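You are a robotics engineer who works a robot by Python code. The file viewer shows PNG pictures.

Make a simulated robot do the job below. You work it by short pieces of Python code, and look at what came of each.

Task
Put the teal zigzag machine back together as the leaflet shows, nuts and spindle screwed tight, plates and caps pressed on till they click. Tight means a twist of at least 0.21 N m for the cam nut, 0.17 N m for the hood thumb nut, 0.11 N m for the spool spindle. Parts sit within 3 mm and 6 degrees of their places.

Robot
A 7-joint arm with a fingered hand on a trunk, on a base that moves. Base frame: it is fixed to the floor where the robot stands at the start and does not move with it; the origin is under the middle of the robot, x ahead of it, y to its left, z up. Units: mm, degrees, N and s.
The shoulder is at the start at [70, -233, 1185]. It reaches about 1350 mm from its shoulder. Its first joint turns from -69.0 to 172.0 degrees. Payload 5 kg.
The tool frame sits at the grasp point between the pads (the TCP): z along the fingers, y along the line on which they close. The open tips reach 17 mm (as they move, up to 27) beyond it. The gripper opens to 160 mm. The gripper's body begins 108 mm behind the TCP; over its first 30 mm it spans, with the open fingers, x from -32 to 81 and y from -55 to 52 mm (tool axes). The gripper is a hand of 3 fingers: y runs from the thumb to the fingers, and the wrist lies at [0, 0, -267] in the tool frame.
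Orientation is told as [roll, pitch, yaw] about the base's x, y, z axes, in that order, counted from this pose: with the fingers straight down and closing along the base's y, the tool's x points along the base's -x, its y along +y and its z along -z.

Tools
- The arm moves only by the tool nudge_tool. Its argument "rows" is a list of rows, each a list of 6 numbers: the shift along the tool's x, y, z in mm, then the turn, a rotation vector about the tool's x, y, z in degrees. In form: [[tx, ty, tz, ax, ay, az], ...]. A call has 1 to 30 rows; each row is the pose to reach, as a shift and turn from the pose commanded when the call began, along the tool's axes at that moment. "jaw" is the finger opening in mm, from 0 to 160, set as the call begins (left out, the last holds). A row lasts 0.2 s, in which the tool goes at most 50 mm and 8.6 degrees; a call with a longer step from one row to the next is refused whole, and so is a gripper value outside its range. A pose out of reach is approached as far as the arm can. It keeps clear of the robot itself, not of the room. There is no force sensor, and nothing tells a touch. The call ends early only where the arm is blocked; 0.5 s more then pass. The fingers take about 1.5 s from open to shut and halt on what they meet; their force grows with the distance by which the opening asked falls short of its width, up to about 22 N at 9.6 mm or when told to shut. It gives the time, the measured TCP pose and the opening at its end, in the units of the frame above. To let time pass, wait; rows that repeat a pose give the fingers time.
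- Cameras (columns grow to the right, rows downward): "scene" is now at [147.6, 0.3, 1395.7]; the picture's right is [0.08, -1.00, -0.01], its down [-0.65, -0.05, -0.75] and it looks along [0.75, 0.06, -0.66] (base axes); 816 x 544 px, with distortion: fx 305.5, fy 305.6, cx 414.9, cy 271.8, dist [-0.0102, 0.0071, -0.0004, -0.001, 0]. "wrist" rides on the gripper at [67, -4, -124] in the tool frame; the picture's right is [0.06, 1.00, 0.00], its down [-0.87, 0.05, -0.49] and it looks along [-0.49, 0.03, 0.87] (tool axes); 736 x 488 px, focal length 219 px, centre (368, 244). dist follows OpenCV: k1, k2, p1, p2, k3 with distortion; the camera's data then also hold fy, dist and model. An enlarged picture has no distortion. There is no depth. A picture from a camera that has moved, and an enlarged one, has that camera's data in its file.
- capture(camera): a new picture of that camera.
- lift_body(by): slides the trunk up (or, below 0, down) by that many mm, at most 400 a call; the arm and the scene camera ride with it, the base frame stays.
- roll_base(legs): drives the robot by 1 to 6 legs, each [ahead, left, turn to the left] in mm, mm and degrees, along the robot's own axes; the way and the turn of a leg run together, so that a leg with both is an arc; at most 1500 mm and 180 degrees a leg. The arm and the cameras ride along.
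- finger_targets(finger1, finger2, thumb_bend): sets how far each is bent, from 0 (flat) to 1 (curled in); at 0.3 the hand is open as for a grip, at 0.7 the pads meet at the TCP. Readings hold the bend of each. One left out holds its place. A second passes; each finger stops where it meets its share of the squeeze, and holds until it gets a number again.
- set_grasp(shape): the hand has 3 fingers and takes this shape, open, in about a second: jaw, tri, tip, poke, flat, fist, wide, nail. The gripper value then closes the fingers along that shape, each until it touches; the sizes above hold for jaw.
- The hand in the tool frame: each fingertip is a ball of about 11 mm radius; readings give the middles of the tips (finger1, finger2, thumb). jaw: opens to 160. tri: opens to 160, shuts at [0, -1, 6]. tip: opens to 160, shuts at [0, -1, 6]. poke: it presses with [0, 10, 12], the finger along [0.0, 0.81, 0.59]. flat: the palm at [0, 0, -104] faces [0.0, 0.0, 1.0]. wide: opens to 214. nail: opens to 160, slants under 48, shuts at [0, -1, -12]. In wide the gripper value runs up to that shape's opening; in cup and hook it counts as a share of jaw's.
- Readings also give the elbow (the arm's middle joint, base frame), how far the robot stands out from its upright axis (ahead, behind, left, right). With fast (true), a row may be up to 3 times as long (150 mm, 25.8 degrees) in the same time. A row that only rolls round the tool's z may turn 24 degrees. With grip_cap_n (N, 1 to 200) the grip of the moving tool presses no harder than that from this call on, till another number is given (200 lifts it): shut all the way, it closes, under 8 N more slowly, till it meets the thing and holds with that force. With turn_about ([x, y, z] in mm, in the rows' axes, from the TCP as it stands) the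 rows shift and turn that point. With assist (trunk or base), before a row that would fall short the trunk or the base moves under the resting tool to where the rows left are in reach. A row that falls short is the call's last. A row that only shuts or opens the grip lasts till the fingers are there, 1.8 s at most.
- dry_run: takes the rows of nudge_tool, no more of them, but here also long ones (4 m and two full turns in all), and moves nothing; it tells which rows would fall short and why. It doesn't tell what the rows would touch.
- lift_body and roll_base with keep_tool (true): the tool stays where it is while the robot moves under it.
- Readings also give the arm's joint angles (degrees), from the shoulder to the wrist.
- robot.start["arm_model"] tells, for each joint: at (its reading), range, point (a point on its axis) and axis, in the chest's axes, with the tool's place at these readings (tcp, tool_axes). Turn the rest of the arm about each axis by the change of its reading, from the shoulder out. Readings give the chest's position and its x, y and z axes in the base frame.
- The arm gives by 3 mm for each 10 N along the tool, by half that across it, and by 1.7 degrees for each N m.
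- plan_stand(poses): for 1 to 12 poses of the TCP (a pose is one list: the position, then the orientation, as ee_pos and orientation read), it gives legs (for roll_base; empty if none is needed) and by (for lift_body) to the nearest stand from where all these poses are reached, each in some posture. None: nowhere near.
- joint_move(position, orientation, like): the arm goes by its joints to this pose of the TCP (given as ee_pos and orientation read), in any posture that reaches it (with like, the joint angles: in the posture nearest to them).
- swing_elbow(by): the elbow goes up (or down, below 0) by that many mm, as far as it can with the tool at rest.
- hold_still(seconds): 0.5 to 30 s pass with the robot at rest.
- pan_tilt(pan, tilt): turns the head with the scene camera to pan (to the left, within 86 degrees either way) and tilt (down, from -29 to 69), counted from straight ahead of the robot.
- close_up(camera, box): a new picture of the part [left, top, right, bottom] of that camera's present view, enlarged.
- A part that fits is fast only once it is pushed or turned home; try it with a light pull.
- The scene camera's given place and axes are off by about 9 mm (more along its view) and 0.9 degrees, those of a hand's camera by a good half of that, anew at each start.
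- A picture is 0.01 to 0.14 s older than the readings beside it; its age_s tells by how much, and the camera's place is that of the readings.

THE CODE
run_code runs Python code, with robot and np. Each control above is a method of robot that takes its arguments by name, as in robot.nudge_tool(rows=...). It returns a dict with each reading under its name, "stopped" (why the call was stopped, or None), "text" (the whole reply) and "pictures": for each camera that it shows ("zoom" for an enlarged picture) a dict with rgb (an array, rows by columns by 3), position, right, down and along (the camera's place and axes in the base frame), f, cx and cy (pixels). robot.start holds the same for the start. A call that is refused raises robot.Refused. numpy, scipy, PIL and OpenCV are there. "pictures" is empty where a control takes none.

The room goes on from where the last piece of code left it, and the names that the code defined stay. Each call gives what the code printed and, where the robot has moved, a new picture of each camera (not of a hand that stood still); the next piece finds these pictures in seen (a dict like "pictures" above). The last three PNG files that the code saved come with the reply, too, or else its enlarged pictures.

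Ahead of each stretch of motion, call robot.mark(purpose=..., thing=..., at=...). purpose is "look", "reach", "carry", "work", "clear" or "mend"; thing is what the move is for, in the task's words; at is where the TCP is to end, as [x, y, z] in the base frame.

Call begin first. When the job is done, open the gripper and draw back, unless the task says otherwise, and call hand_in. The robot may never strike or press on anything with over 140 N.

Request:
begin()

```text
The code runs in /workdir/runs/start0.
time_s: 0.0
ee_pos: [602.0, -530.4, 1110.6]
orientation: [0.0, 0.1, 0.0]
gripper_width: 159.9
shape: jaw
bend: [0.3, 0.3, 0.3]
fingertips: [[14.9, 90.1, 7.0], [-14.9, 89.6, 7.4], [-0.2, -91.8, 4.9]]
joint angles: [-11.4, 132.1, 13.9, 113.5, -69.8, 36.3, 39.8]
elbow: [184.3, -643.5, 1551.2]
trunk travel left (down, up): [-575.0, 365.0]
robot x, y, heading: [0.2, 0.1, -0.1]
stands out: [665.0, 280.0, 280.0, 753.0]
chest position: [3.5, -6.9, 1184.5]
chest axes: [[1.0, 0.0, -0.0027], [0.0, 1.0, 0.0052], [0.0027, -0.0052, 1.0]]
head pan, tilt: [4.6, 40.9]
at 0 s; pictures: scene, wrist
```

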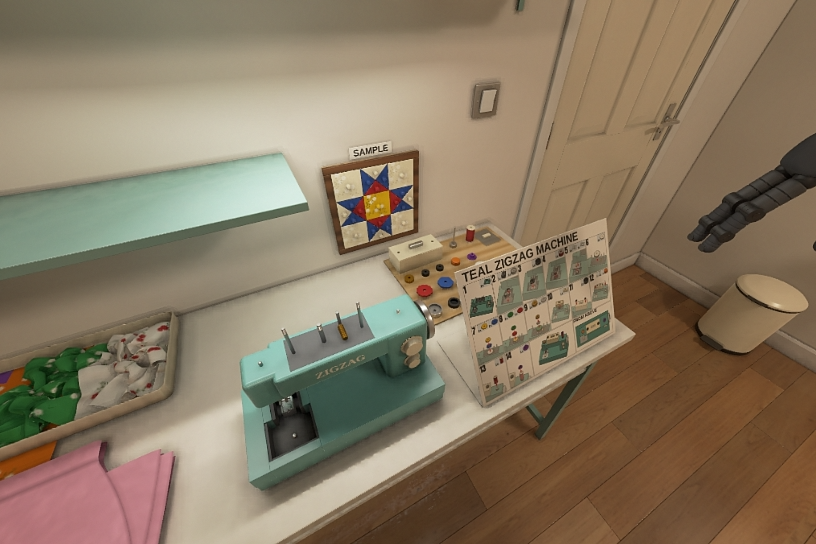

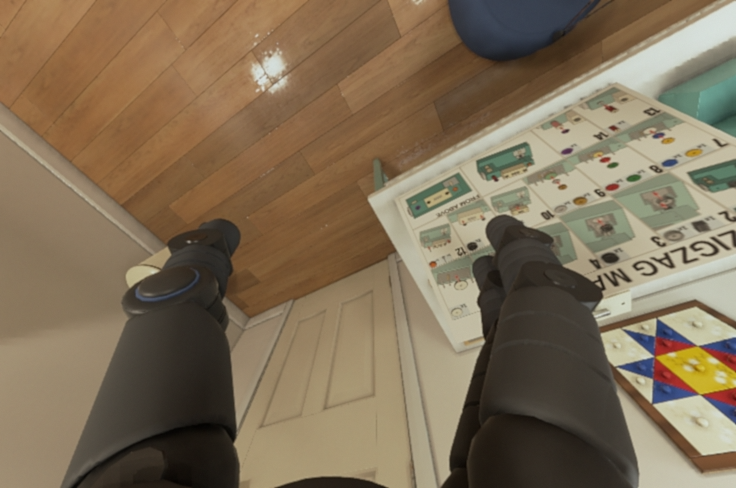

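```python
import numpy as np, json
from PIL import Image
print({k:v for k,v in robot.start.items() if k not in('pictures','text')})
def sv(r,name,cam='zoom'):
    Image.fromarray(r['pictures'][cam]['rgb']).save(name)
r=robot.close_up(camera='scene',box=[445,205,625,415]); sv(r,'a.png')
print({k:v for k,v in r['pictures']['zoom'].items() if k!='rgb'}, r['pictures']['zoom']['rgb'].shape)
r=robot.close_up(camera='scene',box=[380,215,530,325]); sv(r,'b.png')
r=robot.close_up(camera='scene',box=[220,285,460,495]); sv(r,'c.png')
```

```text
{'stopped': None, 'time_s': 0.0, 'ee_pos': [602.0, -530.4, 1110.6], 'orientation': [0.0, 0.1, 0.0], 'gripper_width': 159.9, 'shape': 'jaw', 'bend': [0.3, 0.3, 0.3], 'fingertips': [[14.9, 90.1, 7.0], [-14.9, 89.6, 7.4], [-0.2, -91.8, 4.9]], 'joint angles': [-11.4, 132.1, 13.9, 113.5, -69.8, 36.3, 39.8], 'elbow': [184.3, -643.5, 1551.2], 'trunk travel left (down, up)': [-575.0, 365.0], 'robot x, y, heading': [0.2, 0.1, -0.1], 'stands out': [665.0, 280.0, 280.0, 753.0], 'chest position': [3.5, -6.9, 1184.5], 'chest axes': [[1.0, 0.0, -0.0027], [0.0, 1.0, 0.0052], [0.0027, -0.0052, 1.0]], 'head pan, tilt': [4.6, 40.9], 'arm_model': {'at': [-11.41, 132.09, 13.89, 113.51, -69.85, 36.3, 39.84], 'range': [[-66.0, 170.0], [-23.0, 147.0], [-147.0, 147.0], [2.0, 144.0], [-84.0, 84.0], [-115.0, 115.0], [-172.0, 172.0]], 'point': [[66.8, -139.1, 1.4], [66.8, -227.1, 1.9], [88.8, -351.5, 113.3], [177.4, -635.8, 372.7], [558.5, -471.4, 277.4], [594.6, -515.0, 202.0], [594.8, -515.5, 147.0]], 'axis': [[0.0, -1.0, 0.0052], [-0.9808, 0.001, 0.1952], [0.1308, -0.7386, 0.6613], [-0.0948, 0.6547, 0.75], [0.5136, -0.6132, 0.6002], [0.7679, 0.6405, -0.0027], [0.0045, -0.0096, -0.9999]], 'slides': [False, False, False, False, False, False, False], 'tcp': [595.8,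 -517.5, -64.7], 'tool_axes': [[-1.0, 0.0001, -0.0045], [0.0002, 1.0, -0.0096], [0.0045, -0.0096, -0.9999]]}}
{'position': array([1.4760e+02, 3.0000e-01, 1.3957e+03]), 'right': array([ 0.0804, -0.9968, -0.0054]), 'down': array([-0.6544, -0.0487, -0.7546]), 'along': array([ 0.7519,  0.0642, -0.6562]), 'f': 784.5, 'cx': 97.8, 'cy': 171.9, 'age_s': 0.044} (542, 816, 3)
at 0 s; pictures: a.png, b.png, c.png
```

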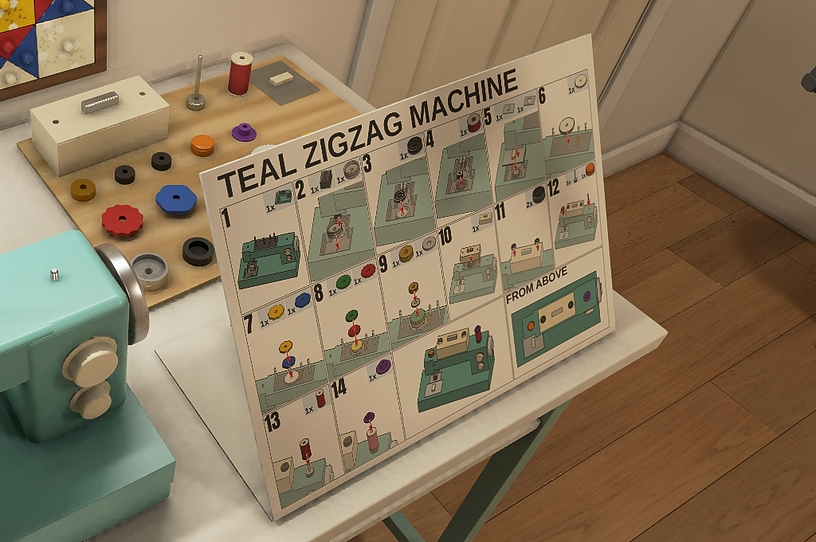

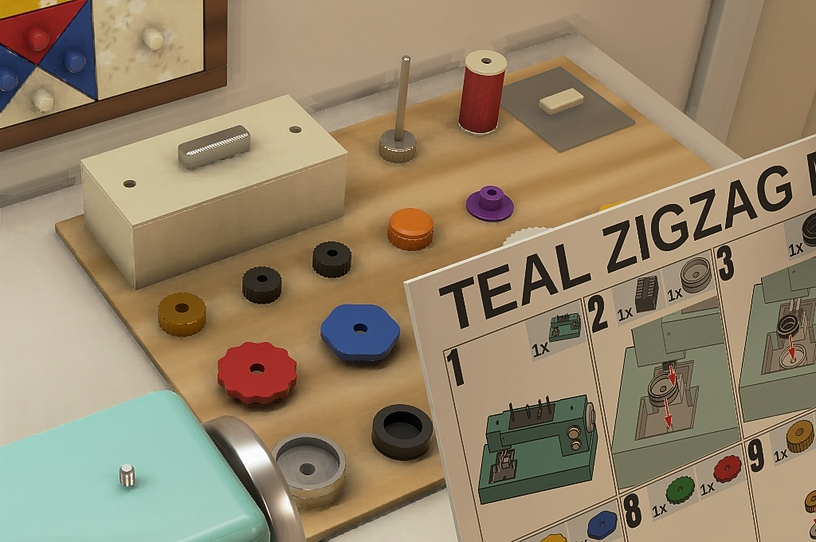

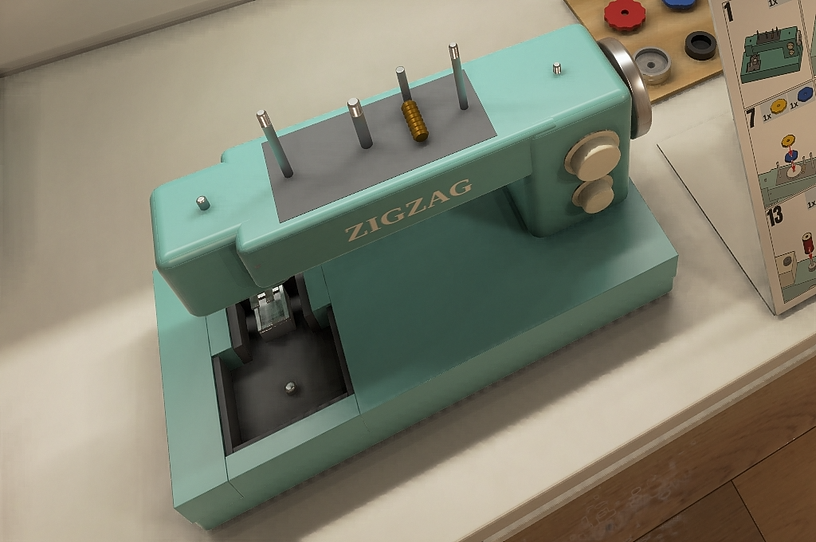

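```python
def zoom(box,name,cam='scene',up=1):
    r=robot.close_up(camera=cam,box=box); z=r['pictures']['zoom']
    im=Image.fromarray(z['rgb'])
    if up!=1: im=im.resize((int(im.width*up),int(im.height*up)),Image.LANCZOS)
    im.save(name); return z
z=zoom([455,250,555,317],'a.png',up=1.6)
z=zoom([525,228,625,295],'b.png',up=1.6)
z=zoom([465,300,565,367],'c.png',up=1.6)
```

```text
at 0 s; pictures: a.png, b.png, c.png
```

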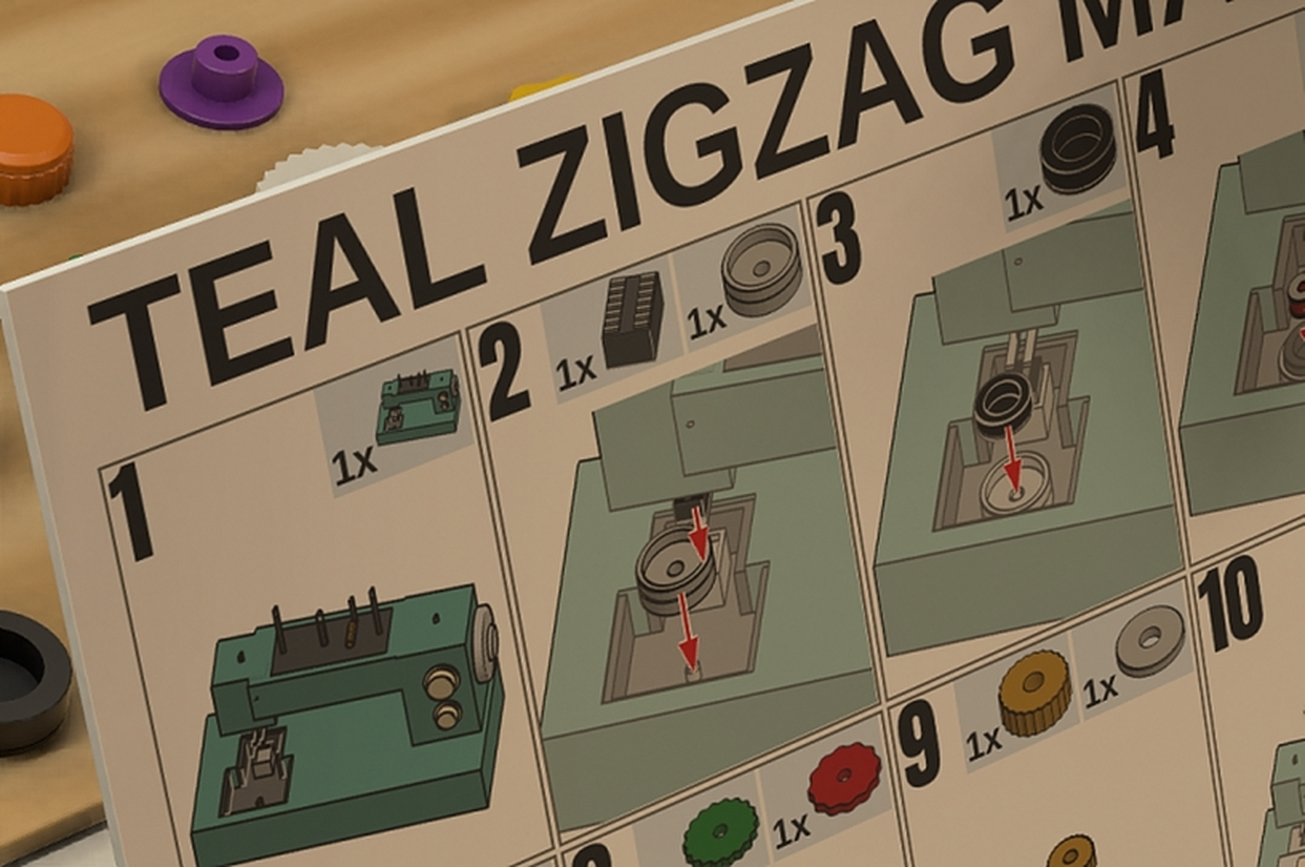

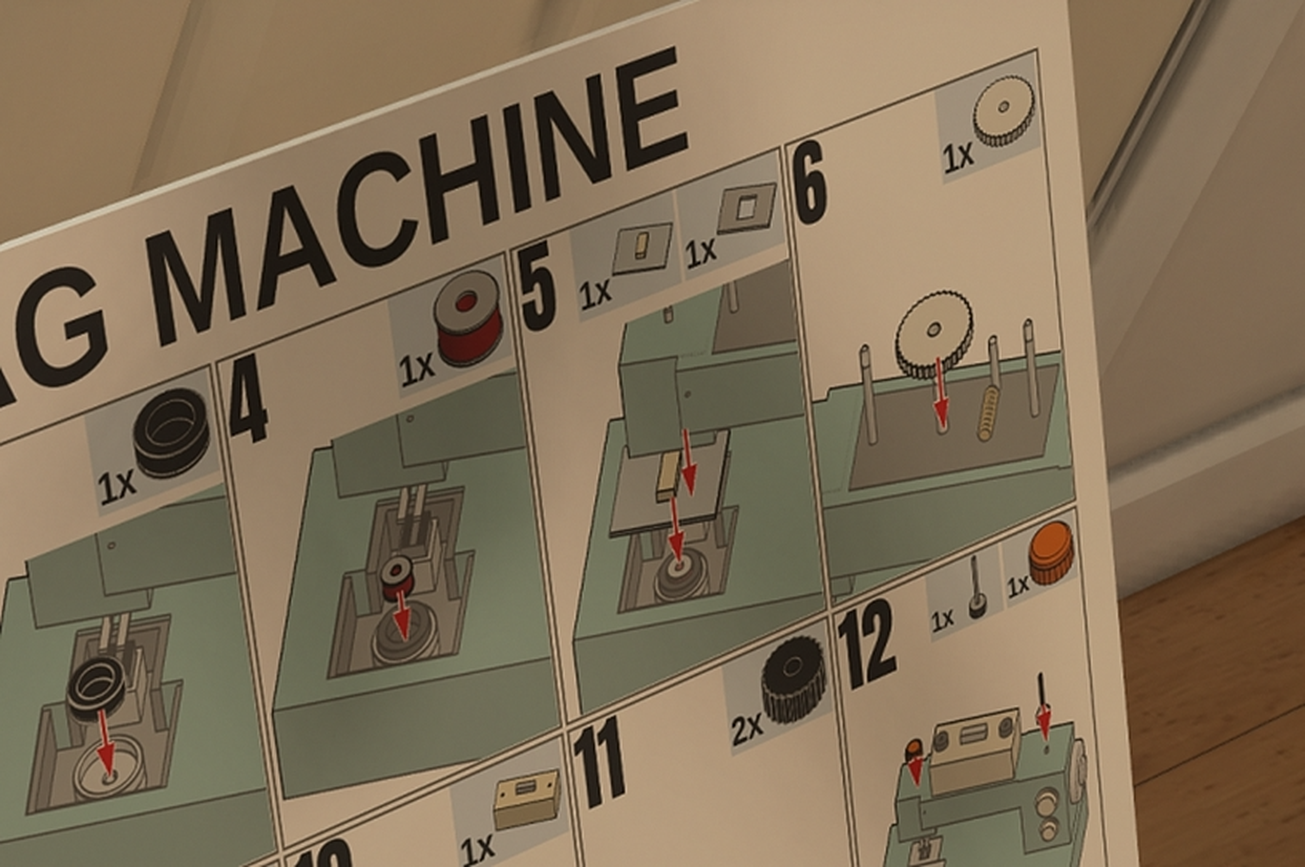

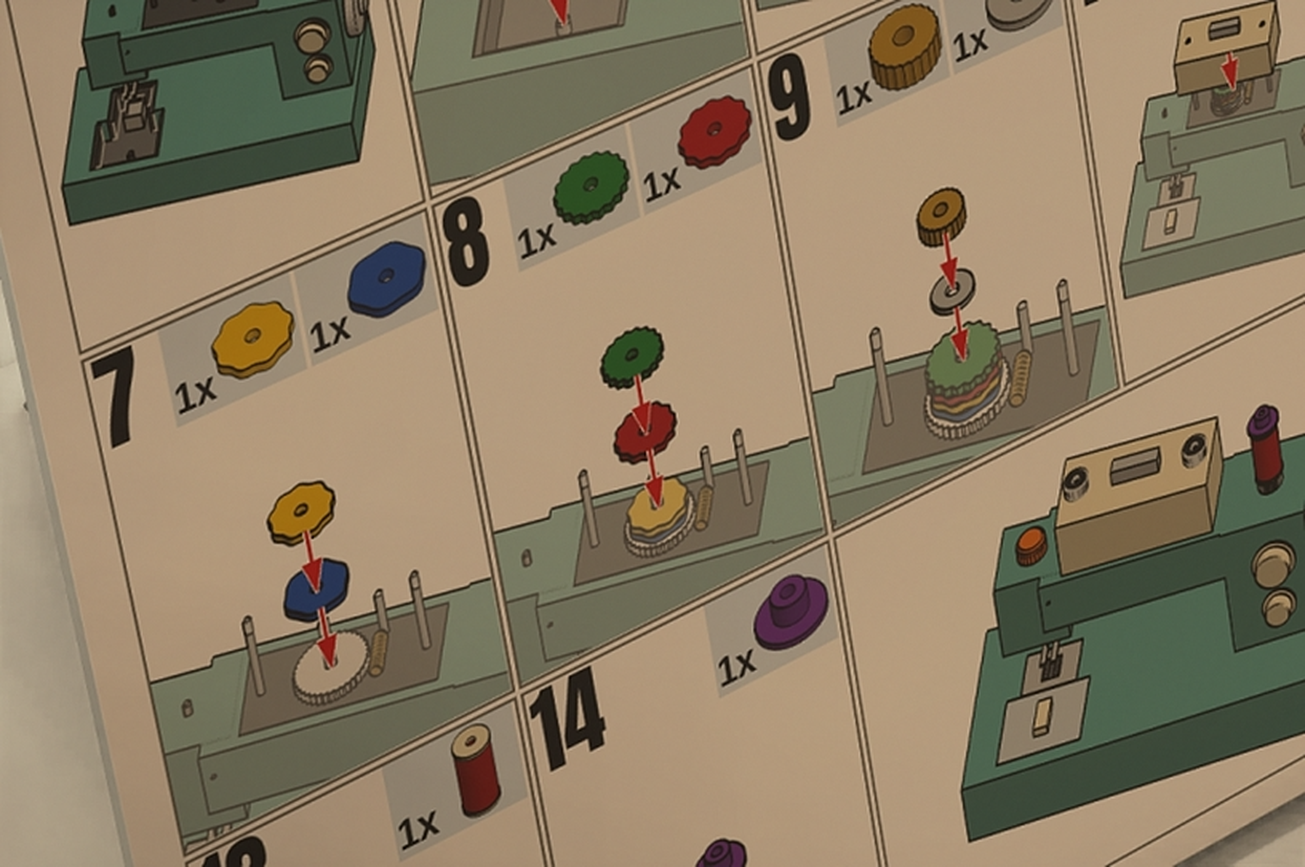

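```python
z=zoom([525,270,625,337],'a.png',up=1.6)
z=zoom([470,345,570,412],'b.png',up=1.6)
z=zoom([525,300,625,367],'c.png',up=1.6)
```

```text
at 0 s; pictures: a.png, b.png, c.png
```

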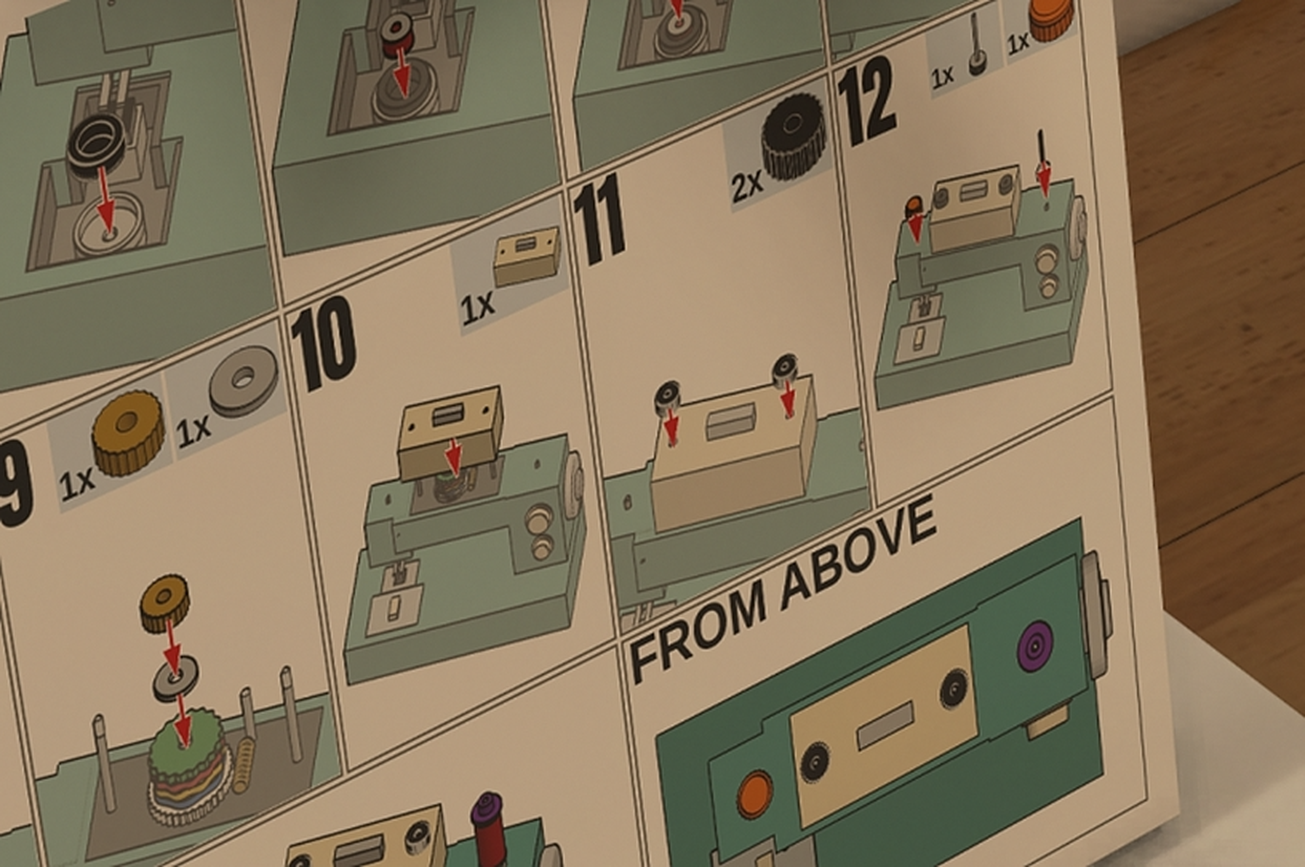

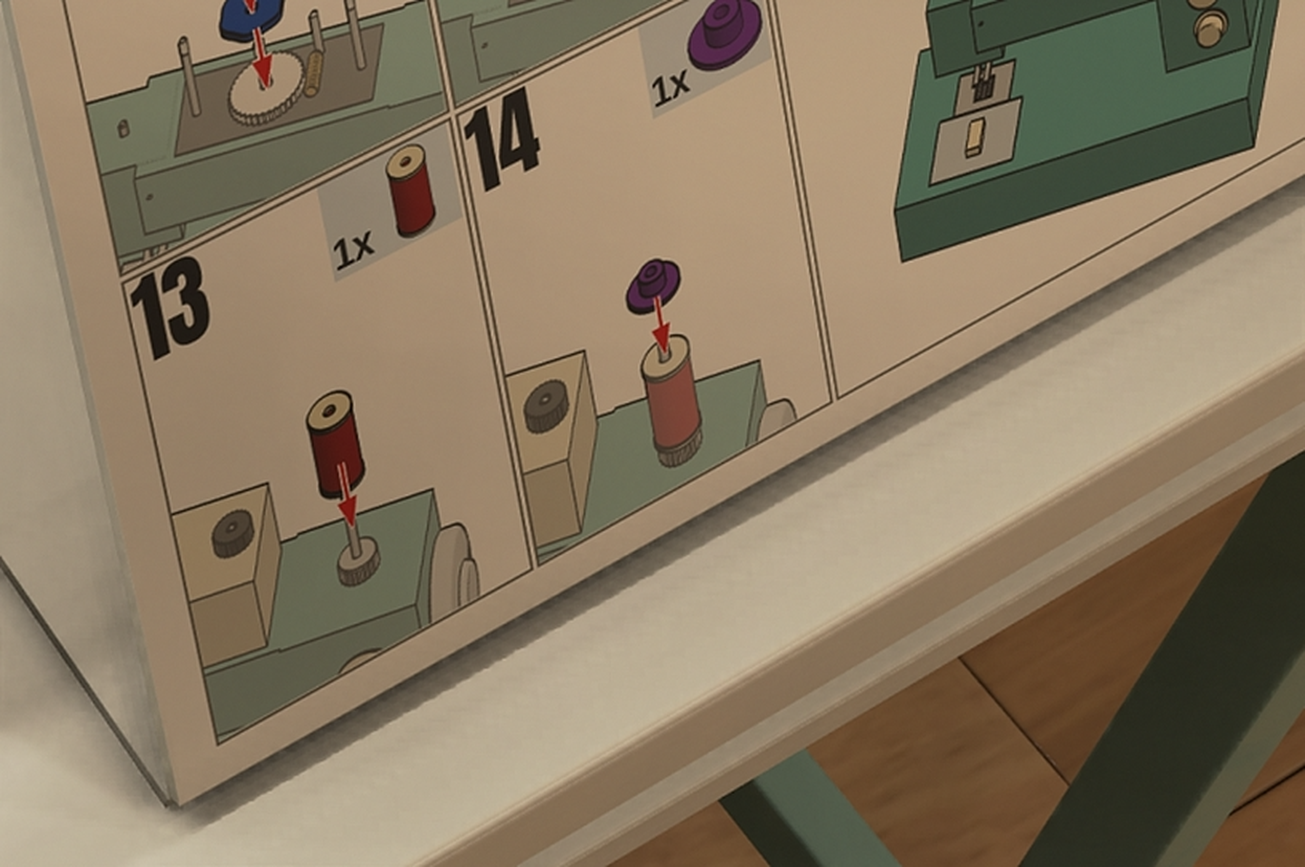

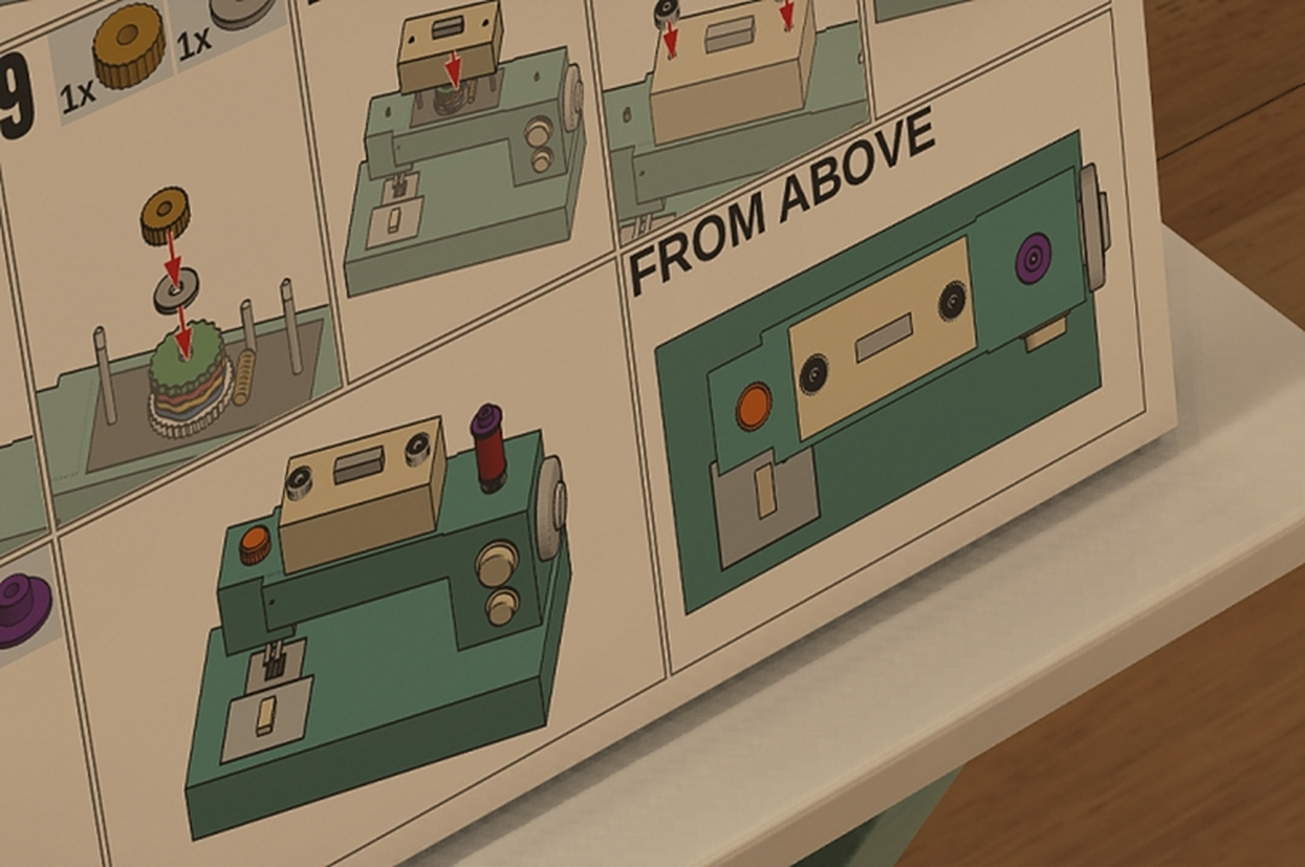

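```python
z=zoom([245,385,345,465],'a.png',up=1.6)
z=zoom([270,295,390,375],'b.png',up=1.6)
z=zoom([390,255,490,325],'c.png',up=1.6)
```

```text
at 0 s; pictures: a.png, b.png, c.png
```

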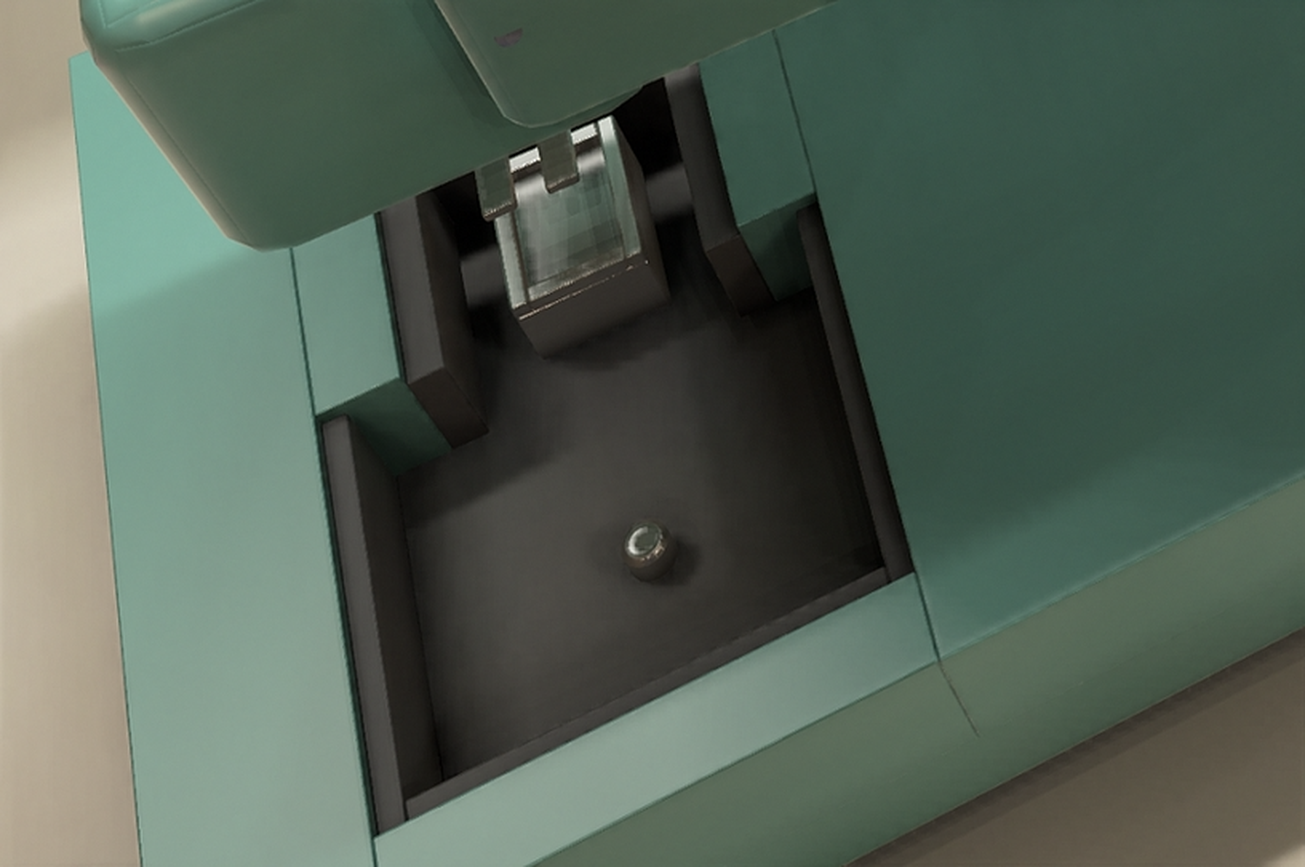

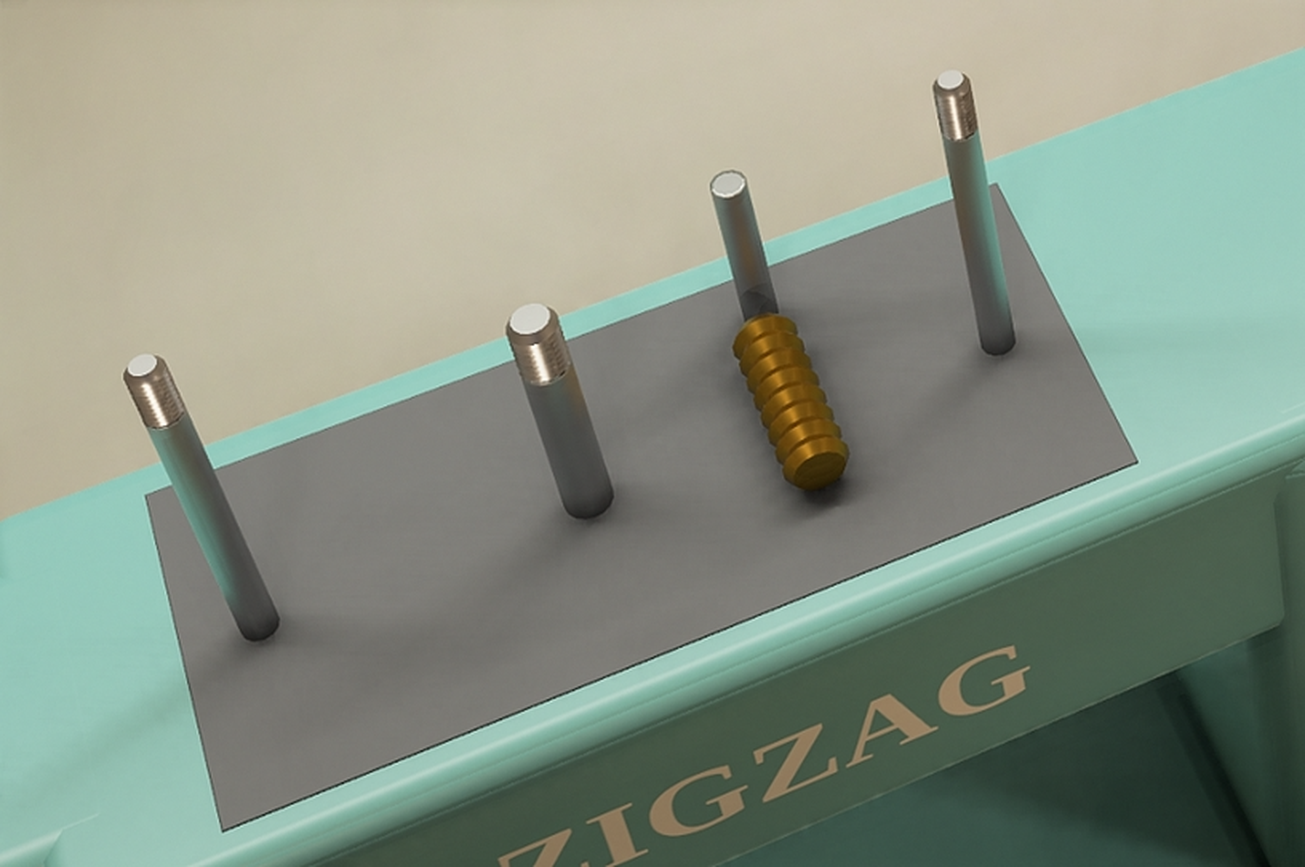

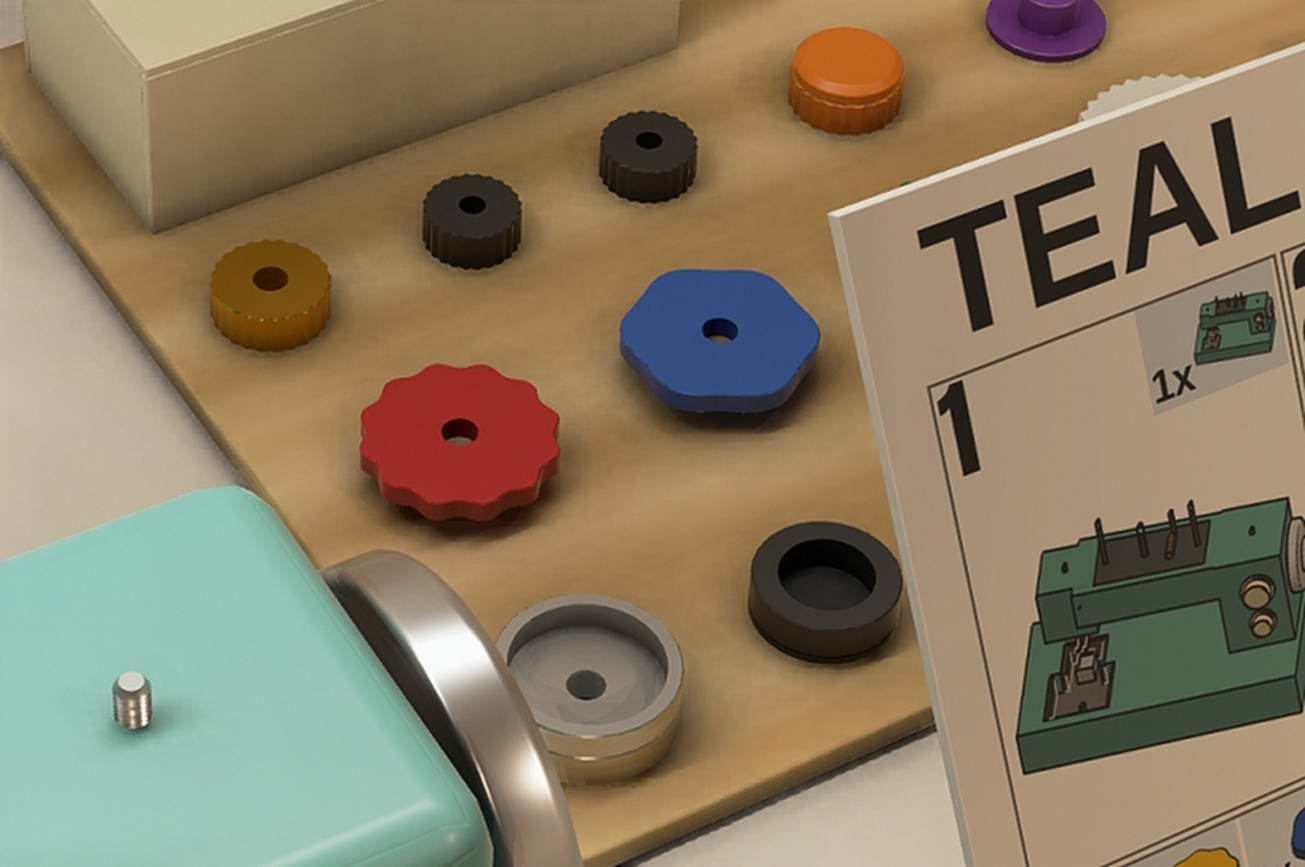

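```python
import cv2, pickle
from scipy.spatial.transform import Rotation as Rot
np.set_printoptions(precision=2,suppress=True,linewidth=160)
S0=robot.start['pictures']['scene']; W0=robot.start['pictures']['wrist']
print({k:v for k,v in S0.items() if k!='rgb'}); print({k:v for k,v in W0.items() if k!='rgb'})
def Kof(c): return np.array([[c['f'],0,c['cx']],[0,c.get('fy',c['f']),c['cy']],[0,0,1.]])
def Rof(c): return np.stack([c['right'],c['down'],c['along']],1)
def ray(c,uv):
    uv=np.array(uv,float)
    if c.get('dist') is not None:
        n=cv2.undistortPoints(uv.reshape(1,1,2),Kof(c),np.array(c['dist'],float)).ravel()
    else: n=np.array([(uv[0]-c['cx'])/c['f'],(uv[1]-c['cy'])/c.get('fy',c['f'])])
    d=Rof(c)@np.array([n[0],n[1],1]); return np.array(c['position'],float),d/np.linalg.norm(d)
def onz(c,uv,z):
    o,d=ray(c,uv); return o+d*(z-o[2])/d[2]
def tri(obs):
    A=np.zeros((3,3));b=np.zeros(3);rs=[ray(c,uv) for c,uv in obs]
    for o,d in rs:
        M=np.eye(3)-np.outer(d,d);A+=M;b+=M@o
    p=np.linalg.solve(A,b); return p,np.array([np.linalg.norm(np.cross(p-o,d)) for o,d in rs])
def proj(c,P):
    P=np.atleast_2d(np.array(P,float)); q=(P-np.array(c['position']))@Rof(c)
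    uv,_=cv2.projectPoints(q,np.zeros(3),np.zeros(3),Kof(c),np.array(c.get('dist') if c.get('dist') is not None else np.zeros(5),float))
    return uv.reshape(-1,2)
print('table corner',tri([(S0,(636,334)),(W0,(368,196))]))
print('leaflet top right',tri([(S0,(607,218)),(W0,(456,351))]))
print('leaflet bot right',tri([(S0,(616,334)),(W0,(395,196))]))
print('leaflet bot left',tri([(S0,(486,407)),(W0,(618,83))]))
for n,uv in dict(fe1=(286,544),fe2=(636,334),back1=(180,312),back2=(488,221),trayBL=(384,262),trayBR=(484,227),mFL=(262,491),mFR=(443,400),lfl=(486,407),lbl=(437,335)).items():
    print(n,onz(S0,uv,750))
```

```text
{'position': array([ 147.6,    0.3, 1395.7]), 'right': array([ 0.08, -1.  , -0.01]), 'down': array([-0.65, -0.05, -0.75]), 'along': array([ 0.75,  0.06, -0.66]), 'f': 305.5, 'cx': 414.9, 'cy': 271.8, 'fy': 305.6, 'dist': array([-0.01,  0.01, -0.  , -0.  ,  0.  ]), 'model': 'radial', 'age_s': 0.044}
{'position': array([ 534.2, -532.4, 1234.4]), 'right': array([-0.06,  1.  ,  0.  ]), 'down': array([0.87, 0.05, 0.49]), 'along': array([ 0.49,  0.03, -0.87]), 'f': 218.6, 'cx': 368.0, 'cy': 244.0, 'age_s': 0.028}
table corner (array([ 677.31, -523.06,  760.06]), array([1.88, 1.88]))
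leaflet top right (array([ 801.65, -392.07, 1032.61]), array([10.3, 10.3]))
leaflet bot right (array([ 669.35, -465.6 ,  767.9 ]), array([3.96, 3.96]))
leaflet bot left (array([ 449.16, -116.11,  780.19]), array([3.82, 3.82]))
fe1 [212.26 214.93 750.  ]
fe2 [ 683.7 -531.9  750. ]
back1 [666.05 709.17 750.  ]
back2 [1215.87 -201.9   750.  ]
trayBL [929.59 170.62 750.  ]
trayBR [1170.55 -182.09  750.  ]
mFL [277.36 285.65 750.  ]
mFR [468.57 -31.75 750.  ]
lfl [ 460.09 -123.55  750.  ]
lbl [641.95 -14.07 750.  ]
at 0 s; pictures: none, as the robot has not moved
```

```python
import os
os.makedirs('pics',exist_ok=True)
PIC={}
def keep(name,z,rd=None):
    z=dict(z); 
    if rd is not None: z['rd']={k:v for k,v in rd.items() if k not in('pictures','text')}
    PIC[name]=z; return z
def zc(cam,cx,cy,w,name=None):
    h=w*2/3
    r=robot.close_up(camera=cam,box=[cx-w/2,cy-h/2,cx+w/2,cy+h/2]); z=r['pictures']['zoom']
    z=dict(z); z['cam']=cam; z['rd']={k:v for k,v in r.items() if k not in('pictures','text')}
    if name: PIC[name]=z
    return z
for n,(x,y) in dict(bay=(292,425),top=(325,335),trayL=(440,285),trayB=(450,250),mL=(280,375),mFL=(290,465),mR=(410,370),mTR=(400,320)).items():
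    z=zc('scene',x,y,136,'s0_'+n)
print({k:v for k,v in z.items() if k!='rgb'})
AM=robot.start['arm_model']
q0=np.array(AM['at']);PT=np.array(AM['point']);AX=np.array(AM['axis']);AX/=np.linalg.norm(AX,axis=1)[:,None]
RNG=np.array(AM['range'])
TA=np.array(AM['tool_axes']).T
u_,_,vt=np.linalg.svd(TA);TA=u_@vt
def fk(q,allp=False):
    R=np.eye(3);t=np.zeros(3);ps=[];axs=[]
    for i in range(7):
        ps.append(R@PT[i]+t);axs.append(R@AX[i])
        Ri=Rot.from_rotvec(AX[i]*np.radians(q[i]-q0[i])).as_matrix()
        t=R@(PT[i]-Ri@PT[i])+t;R=R@Ri
    p=R@np.array(AM['tcp'])+t
    return (p,R@TA,np.array(ps),np.array(axs)) if allp else (p,R@TA)
p,R,ps,axs=fk(np.zeros(7),True);print(p,R,ps,axs,sep='\n')
z=zc('wrist',368,300,500);Image.fromarray(z['rgb']).save('a.png')
z=zc('scene',745,200,136);Image.fromarray(z['rgb']).save('b.png')
```

```text
{'position': array([ 147.6,    0.3, 1395.7]), 'right': array([ 0.08, -1.  , -0.01]), 'down': array([-0.65, -0.05, -0.75]), 'along': array([ 0.75,  0.06, -0.66]), 'f': 1824.1, 'cx': 496.7, 'cy': -17.4, 'age_s': 0.044, 'cam': 'scene', 'rd': {'stopped': None, '5.97 times; it has an f, cx and cy of its own': ''}}
[   70.27  -234.28 -1344.8 ]
[[-0.    1.    0.  ]
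 [ 1.    0.   -0.01]
 [-0.01  0.   -1.  ]]
[[   66.8   -139.1      1.4 ]
 [   66.79  -227.1      1.9 ]
 [   67.2   -228.    -166.53]
 [  105.91  -230.08  -559.55]
 [   69.29  -232.34  -983.81]
 [   69.51  -232.84 -1078.09]
 [   69.7   -233.11 -1133.09]]
[[ 0.   -1.    0.01]
 [-1.   -0.   -0.  ]
 [ 0.   -0.01 -1.  ]
 [ 0.   -1.    0.01]
 [-1.   -0.   -0.  ]
 [ 0.   -1.    0.01]
 [ 0.   -0.01 -1.  ]]
at 0 s; pictures: a.png, b.png
```

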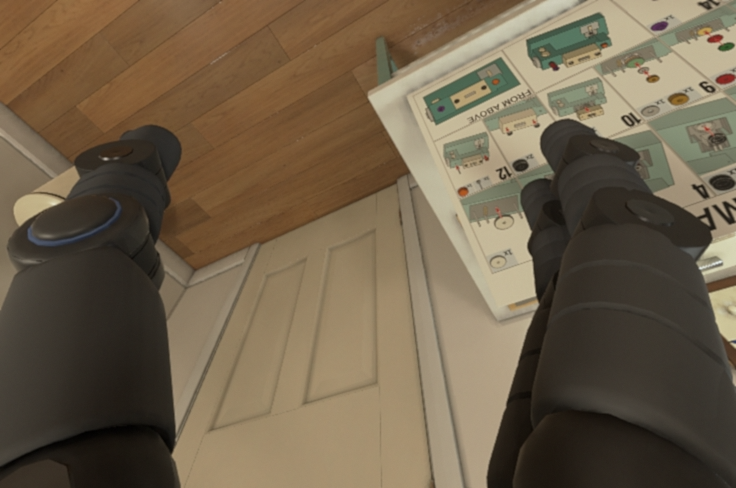

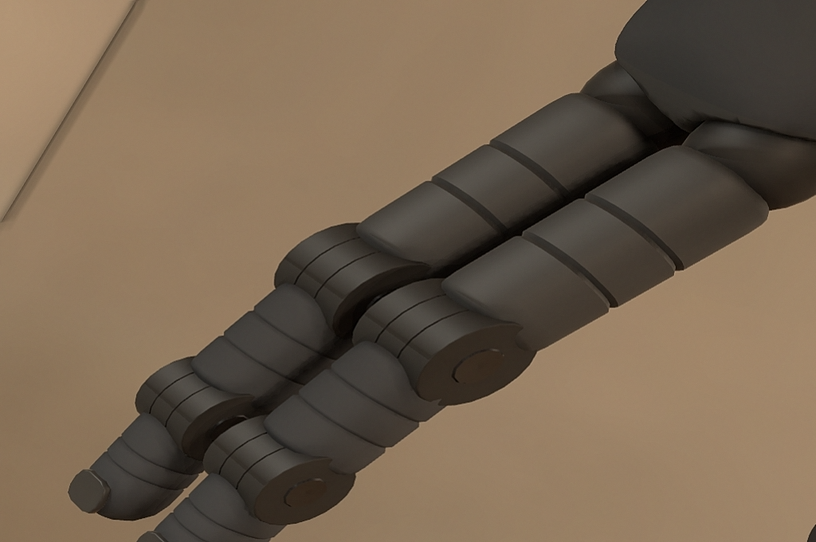

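```python
def show(z,name,up=1.5,crop=None,grid=0,pts=None,gain=1.0,gamma=1.0):
    a=z['rgb']
    if gain!=1 or gamma!=1: a=(np.clip((a/255.)**gamma*gain,0,1)*255).astype(np.uint8)
    x0=y0=0
    if crop is not None:
        x0,y0,x1,y1=[int(round(c)) for c in crop]; x0=max(x0,0);y0=max(y0,0); a=a[y0:y1,x0:x1]
    b=cv2.resize(a,None,fx=up,fy=up,interpolation=cv2.INTER_CUBIC)
    T=lambda x,y:((x-x0+.5)*up-.5,(y-y0+.5)*up-.5)
    if grid:
        for gx in range((x0//grid+1)*grid,x0+a.shape[1],grid):
            X=int(round(T(gx,0)[0])); cv2.line(b,(X,0),(X,8),(255,255,0),1); cv2.putText(b,str(gx),(X-12,20),0,.4,(255,255,0),1)
            for gy in range((y0//grid+1)*grid,y0+a.shape[0],grid):
                Y=int(round(T(0,gy)[1])); cv2.drawMarker(b,(X,Y),(255,255,0),0,5,1)
        for gy in range((y0//grid+1)*grid,y0+a.shape[0],grid):
            Y=int(round(T(0,gy)[1])); cv2.putText(b,str(gy),(2,Y+4),0,.4,(255,255,0),1)
    if pts is not None:
        cols=[(255,0,255),(0,255,255),(0,255,0),(255,128,0),(255,255,255)]
        if not isinstance(pts,list): pts=[pts]
        for k,ps in enumerate(pts):
            for x,y in np.atleast_2d(ps):
                X,Y=T(x,y)
                if abs(X)<5000 and abs(Y)<5000: cv2.circle(b,(int(round(X*16)),int(round(Y*16))),20,cols[k%5],-1,cv2.LINE_AA,4)
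    Image.fromarray(b).save(name)
z=zc('scene',340,395,300,'s0_mach'); show(z,'a.png',up=1.8,grid=50)
```

```text
at 0 s; pictures: a.png
```

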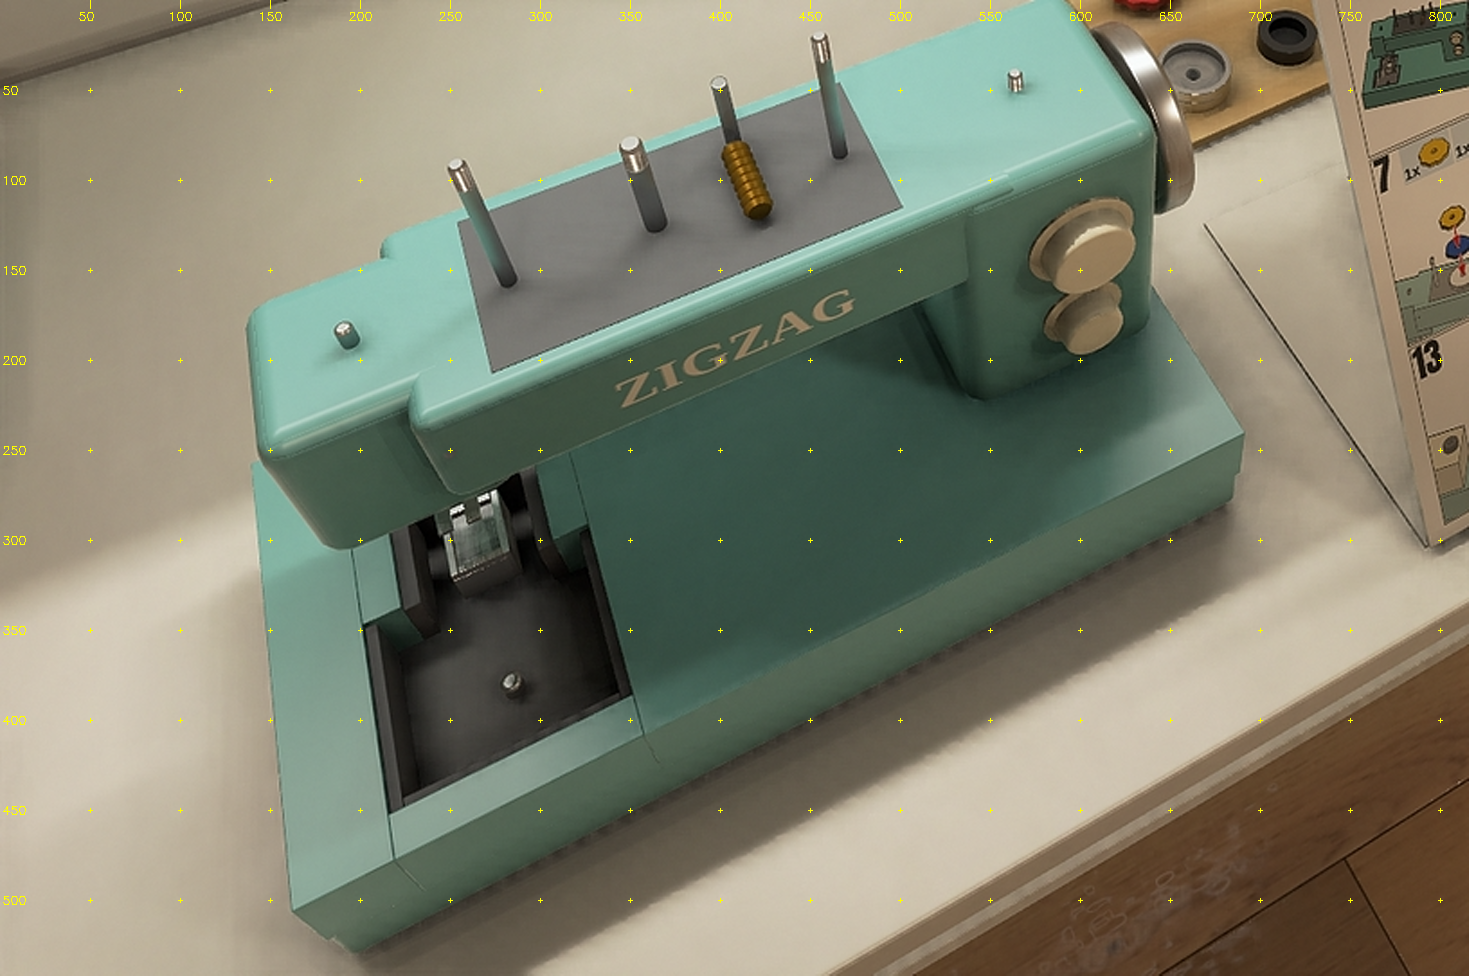

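```python
z=PIC['s0_mach']
pf=lambda x,y:((x+.5)/1.8-.5,(y+.5)/1.8-.5)
for zb in (820,830):
    A=onz(z,pf(291,909),zb);B=onz(z,pf(1245,434),zb);C=onz(z,pf(251,464),zb)
    U=(B-A)/np.linalg.norm(B-A);V=np.array([-U[1],U[0],0]); print(zb,A,B,np.linalg.norm(B-A),np.degrees(np.arctan2(V[1],V[0])))
    m=lambda P:np.array([(P-A)@U,(P-A)@V,P[2]-zb])
    print('BL',m(C))
    for n,p in dict(bayFL=(389,814),bayFR=(633,694),bayBL=(363,626),bayBR=(587,530),npL=(396,612),npR=(556,545),colFL=(975,401),colFR=(1147,332)).items(): print(n,m(onz(z,pf(*p),zb)))
    def onv(uv,v):
        o,d=ray(z,uv); t=(v-(o-A)@V)/(d@V); return m(o+d*t)
    print('bottom FR',onv(pf(1242,470),0),'FL',onv(pf(330,940),0))
    vc=m(onz(z,pf(1050,372),zb))[1]; print('vc',vc,'coltop',onv(pf(1080,155),vc+3))
    for dz in (160,180,200):
        print(dz,[m(onz(z,pf(*p),zb+dz)) for p in [(492,372),(902,207),(838,83),(457,224),(508,280),(655,225),(839,152),(348,342),(1016,88),(258,452),(247,322)]])
    print('head bottom', [onv(pf(340,548),v) for v in (90,100,110,120)])
```

```text
820 [273.84 281.44 820.  ] [467.   -32.29 820.  ] 368.42618082194946 31.619456415077632
BL [ -1.03 174.89   0.  ]
bayFL [32.63 14.62  0.  ]
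bayFR [117.16  14.95   0.  ]
bayBL [32.21 85.49  0.  ]
bayBR [115.73  84.04   0.  ]
npL [44.01 85.23  0.  ]
npR [103.55  83.56   0.  ]
colFL [274.56  65.01   0.  ]
colFR [355.11  60.83   0.  ]
bottom FR [369.07   0.   -30.66] FL [  0.38   0.   -36.24]
vc 62.75746052939972 coltop [326.58  65.76 133.23]
160 [array([116.47,  53.89, 160.  ]), array([253.02,  54.17, 160.  ]), array([252.42, 117.76, 160.  ]), array([115.85, 116.85, 160.  ]), array([127.16,  86.03, 160.  ]), array([175.7 ,  85.58, 160.  ]), array([241.83,  86.75, 160.  ]), array([ 77.67,  85.67, 160.  ]), array([310.21,  85.2 , 160.  ]), array([ 49.52,  58.59, 160.  ]), array([ 49.58, 108.23, 160.  ])]
180 [array([119.2 ,  39.04, 180.  ]), array([249.18,  39.3 , 180.  ]), array([248.61,  99.83, 180.  ]), array([118.61,  98.96, 180.  ]), array([129.37,  69.63, 180.  ]), array([175.58,  69.2 , 180.  ]), array([238.53,  70.31, 180.  ]), array([ 82.26,  69.29, 180.  ]), array([303.62,  68.84, 180.  ]), array([ 55.47,  43.5 , 180.  ]), array([ 55.53,  90.76, 180.  ])]
200 [array([121.93,  24.18, 200.  ]), array([245.34,  24.43, 200.  ]), array([244.8,  81.9, 200. ]), array([121.37,  81.08, 200.  ]), array([131.59,  53.22, 200.  ]), array([175.46,  52.82, 200.  ]), array([235.23,  53.88, 200.  ]), array([ 86.86,  52.9 , 200.  ]), array([297.02,  52.48, 200.  ]), array([ 61.42,  28.42, 200.  ]), array([ 61.48,  73.29, 200.  ])]
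head bottom [array([39.76, 90.  , 47.63]), array([ 35.89, 100.  ,  32.32]), array([ 32.02, 110.  ,  17.01]), array([ 28.16, 120.  ,   1.7 ])]
830 [271.65 276.56 830.  ] [461.45 -31.73 830.  ] 362.0265598245211 31.619456415077625
BL [ -1.02 171.85   0.  ]
bayFL [32.07 14.37  0.  ]
bayFR [115.12  14.69   0.  ]
bayBL [31.65 84.    0.  ]
bayBR [113.72  82.58   0.  ]
npL [43.25 83.75  0.  ]
npR [101.75  82.1    0.  ]
colFL [269.79  63.88   0.  ]
colFR [348.94  59.78   0.  ]
bottom FR [362.66  -0.   -30.13] FL [  0.37   0.   -35.61]
vc 61.66735352003029 coltop [320.93  64.67 130.84]
160 [array([114.83,  50.89, 160.  ]), array([248.09,  51.16, 160.  ]), array([247.51, 113.22, 160.  ]), array([114.23, 112.33, 160.  ]), array([125.26,  82.26, 160.  ]), array([172.63,  81.82, 160.  ]), array([237.17,  82.96, 160.  ]), array([ 76.95,  81.91, 160.  ]), array([303.9 ,  81.45, 160.  ]), array([ 49.49,  55.47, 160.  ]), array([ 49.55, 103.92, 160.  ])]
180 [array([117.56,  36.04, 180.  ]), array([244.25,  36.29, 180.  ]), array([243.7 ,  95.29, 180.  ]), array([116.99,  94.45, 180.  ]), array([127.47,  65.85, 180.  ]), array([172.51,  65.44, 180.  ]), array([233.87,  66.52, 180.  ]), array([ 81.55,  65.52, 180.  ]), array([297.31,  65.09, 180.  ]), array([ 55.44,  40.39, 180.  ]), array([ 55.5 ,  86.45, 180.  ])]
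200 [array([120.29,  21.18, 200.  ]), array([240.41,  21.42, 200.  ]), array([239.89,  77.36, 200.  ]), array([119.74,  76.56, 200.  ]), array([129.69,  49.45, 200.  ]), array([172.39,  49.06, 200.  ]), array([230.57,  50.08, 200.  ]), array([ 86.15,  49.14, 200.  ]), array([290.72,  48.72, 200.  ]), array([ 61.39,  25.31, 200.  ]), array([ 61.45,  68.98, 200.  ])]
head bottom [array([38.47, 90.  , 44.41]), array([ 34.6, 100. ,  29.1]), array([ 30.73, 110.  ,  13.79]), array([ 26.86, 120.  ,  -1.52])]
at 0 s; pictures: none, as the robot has not moved
```

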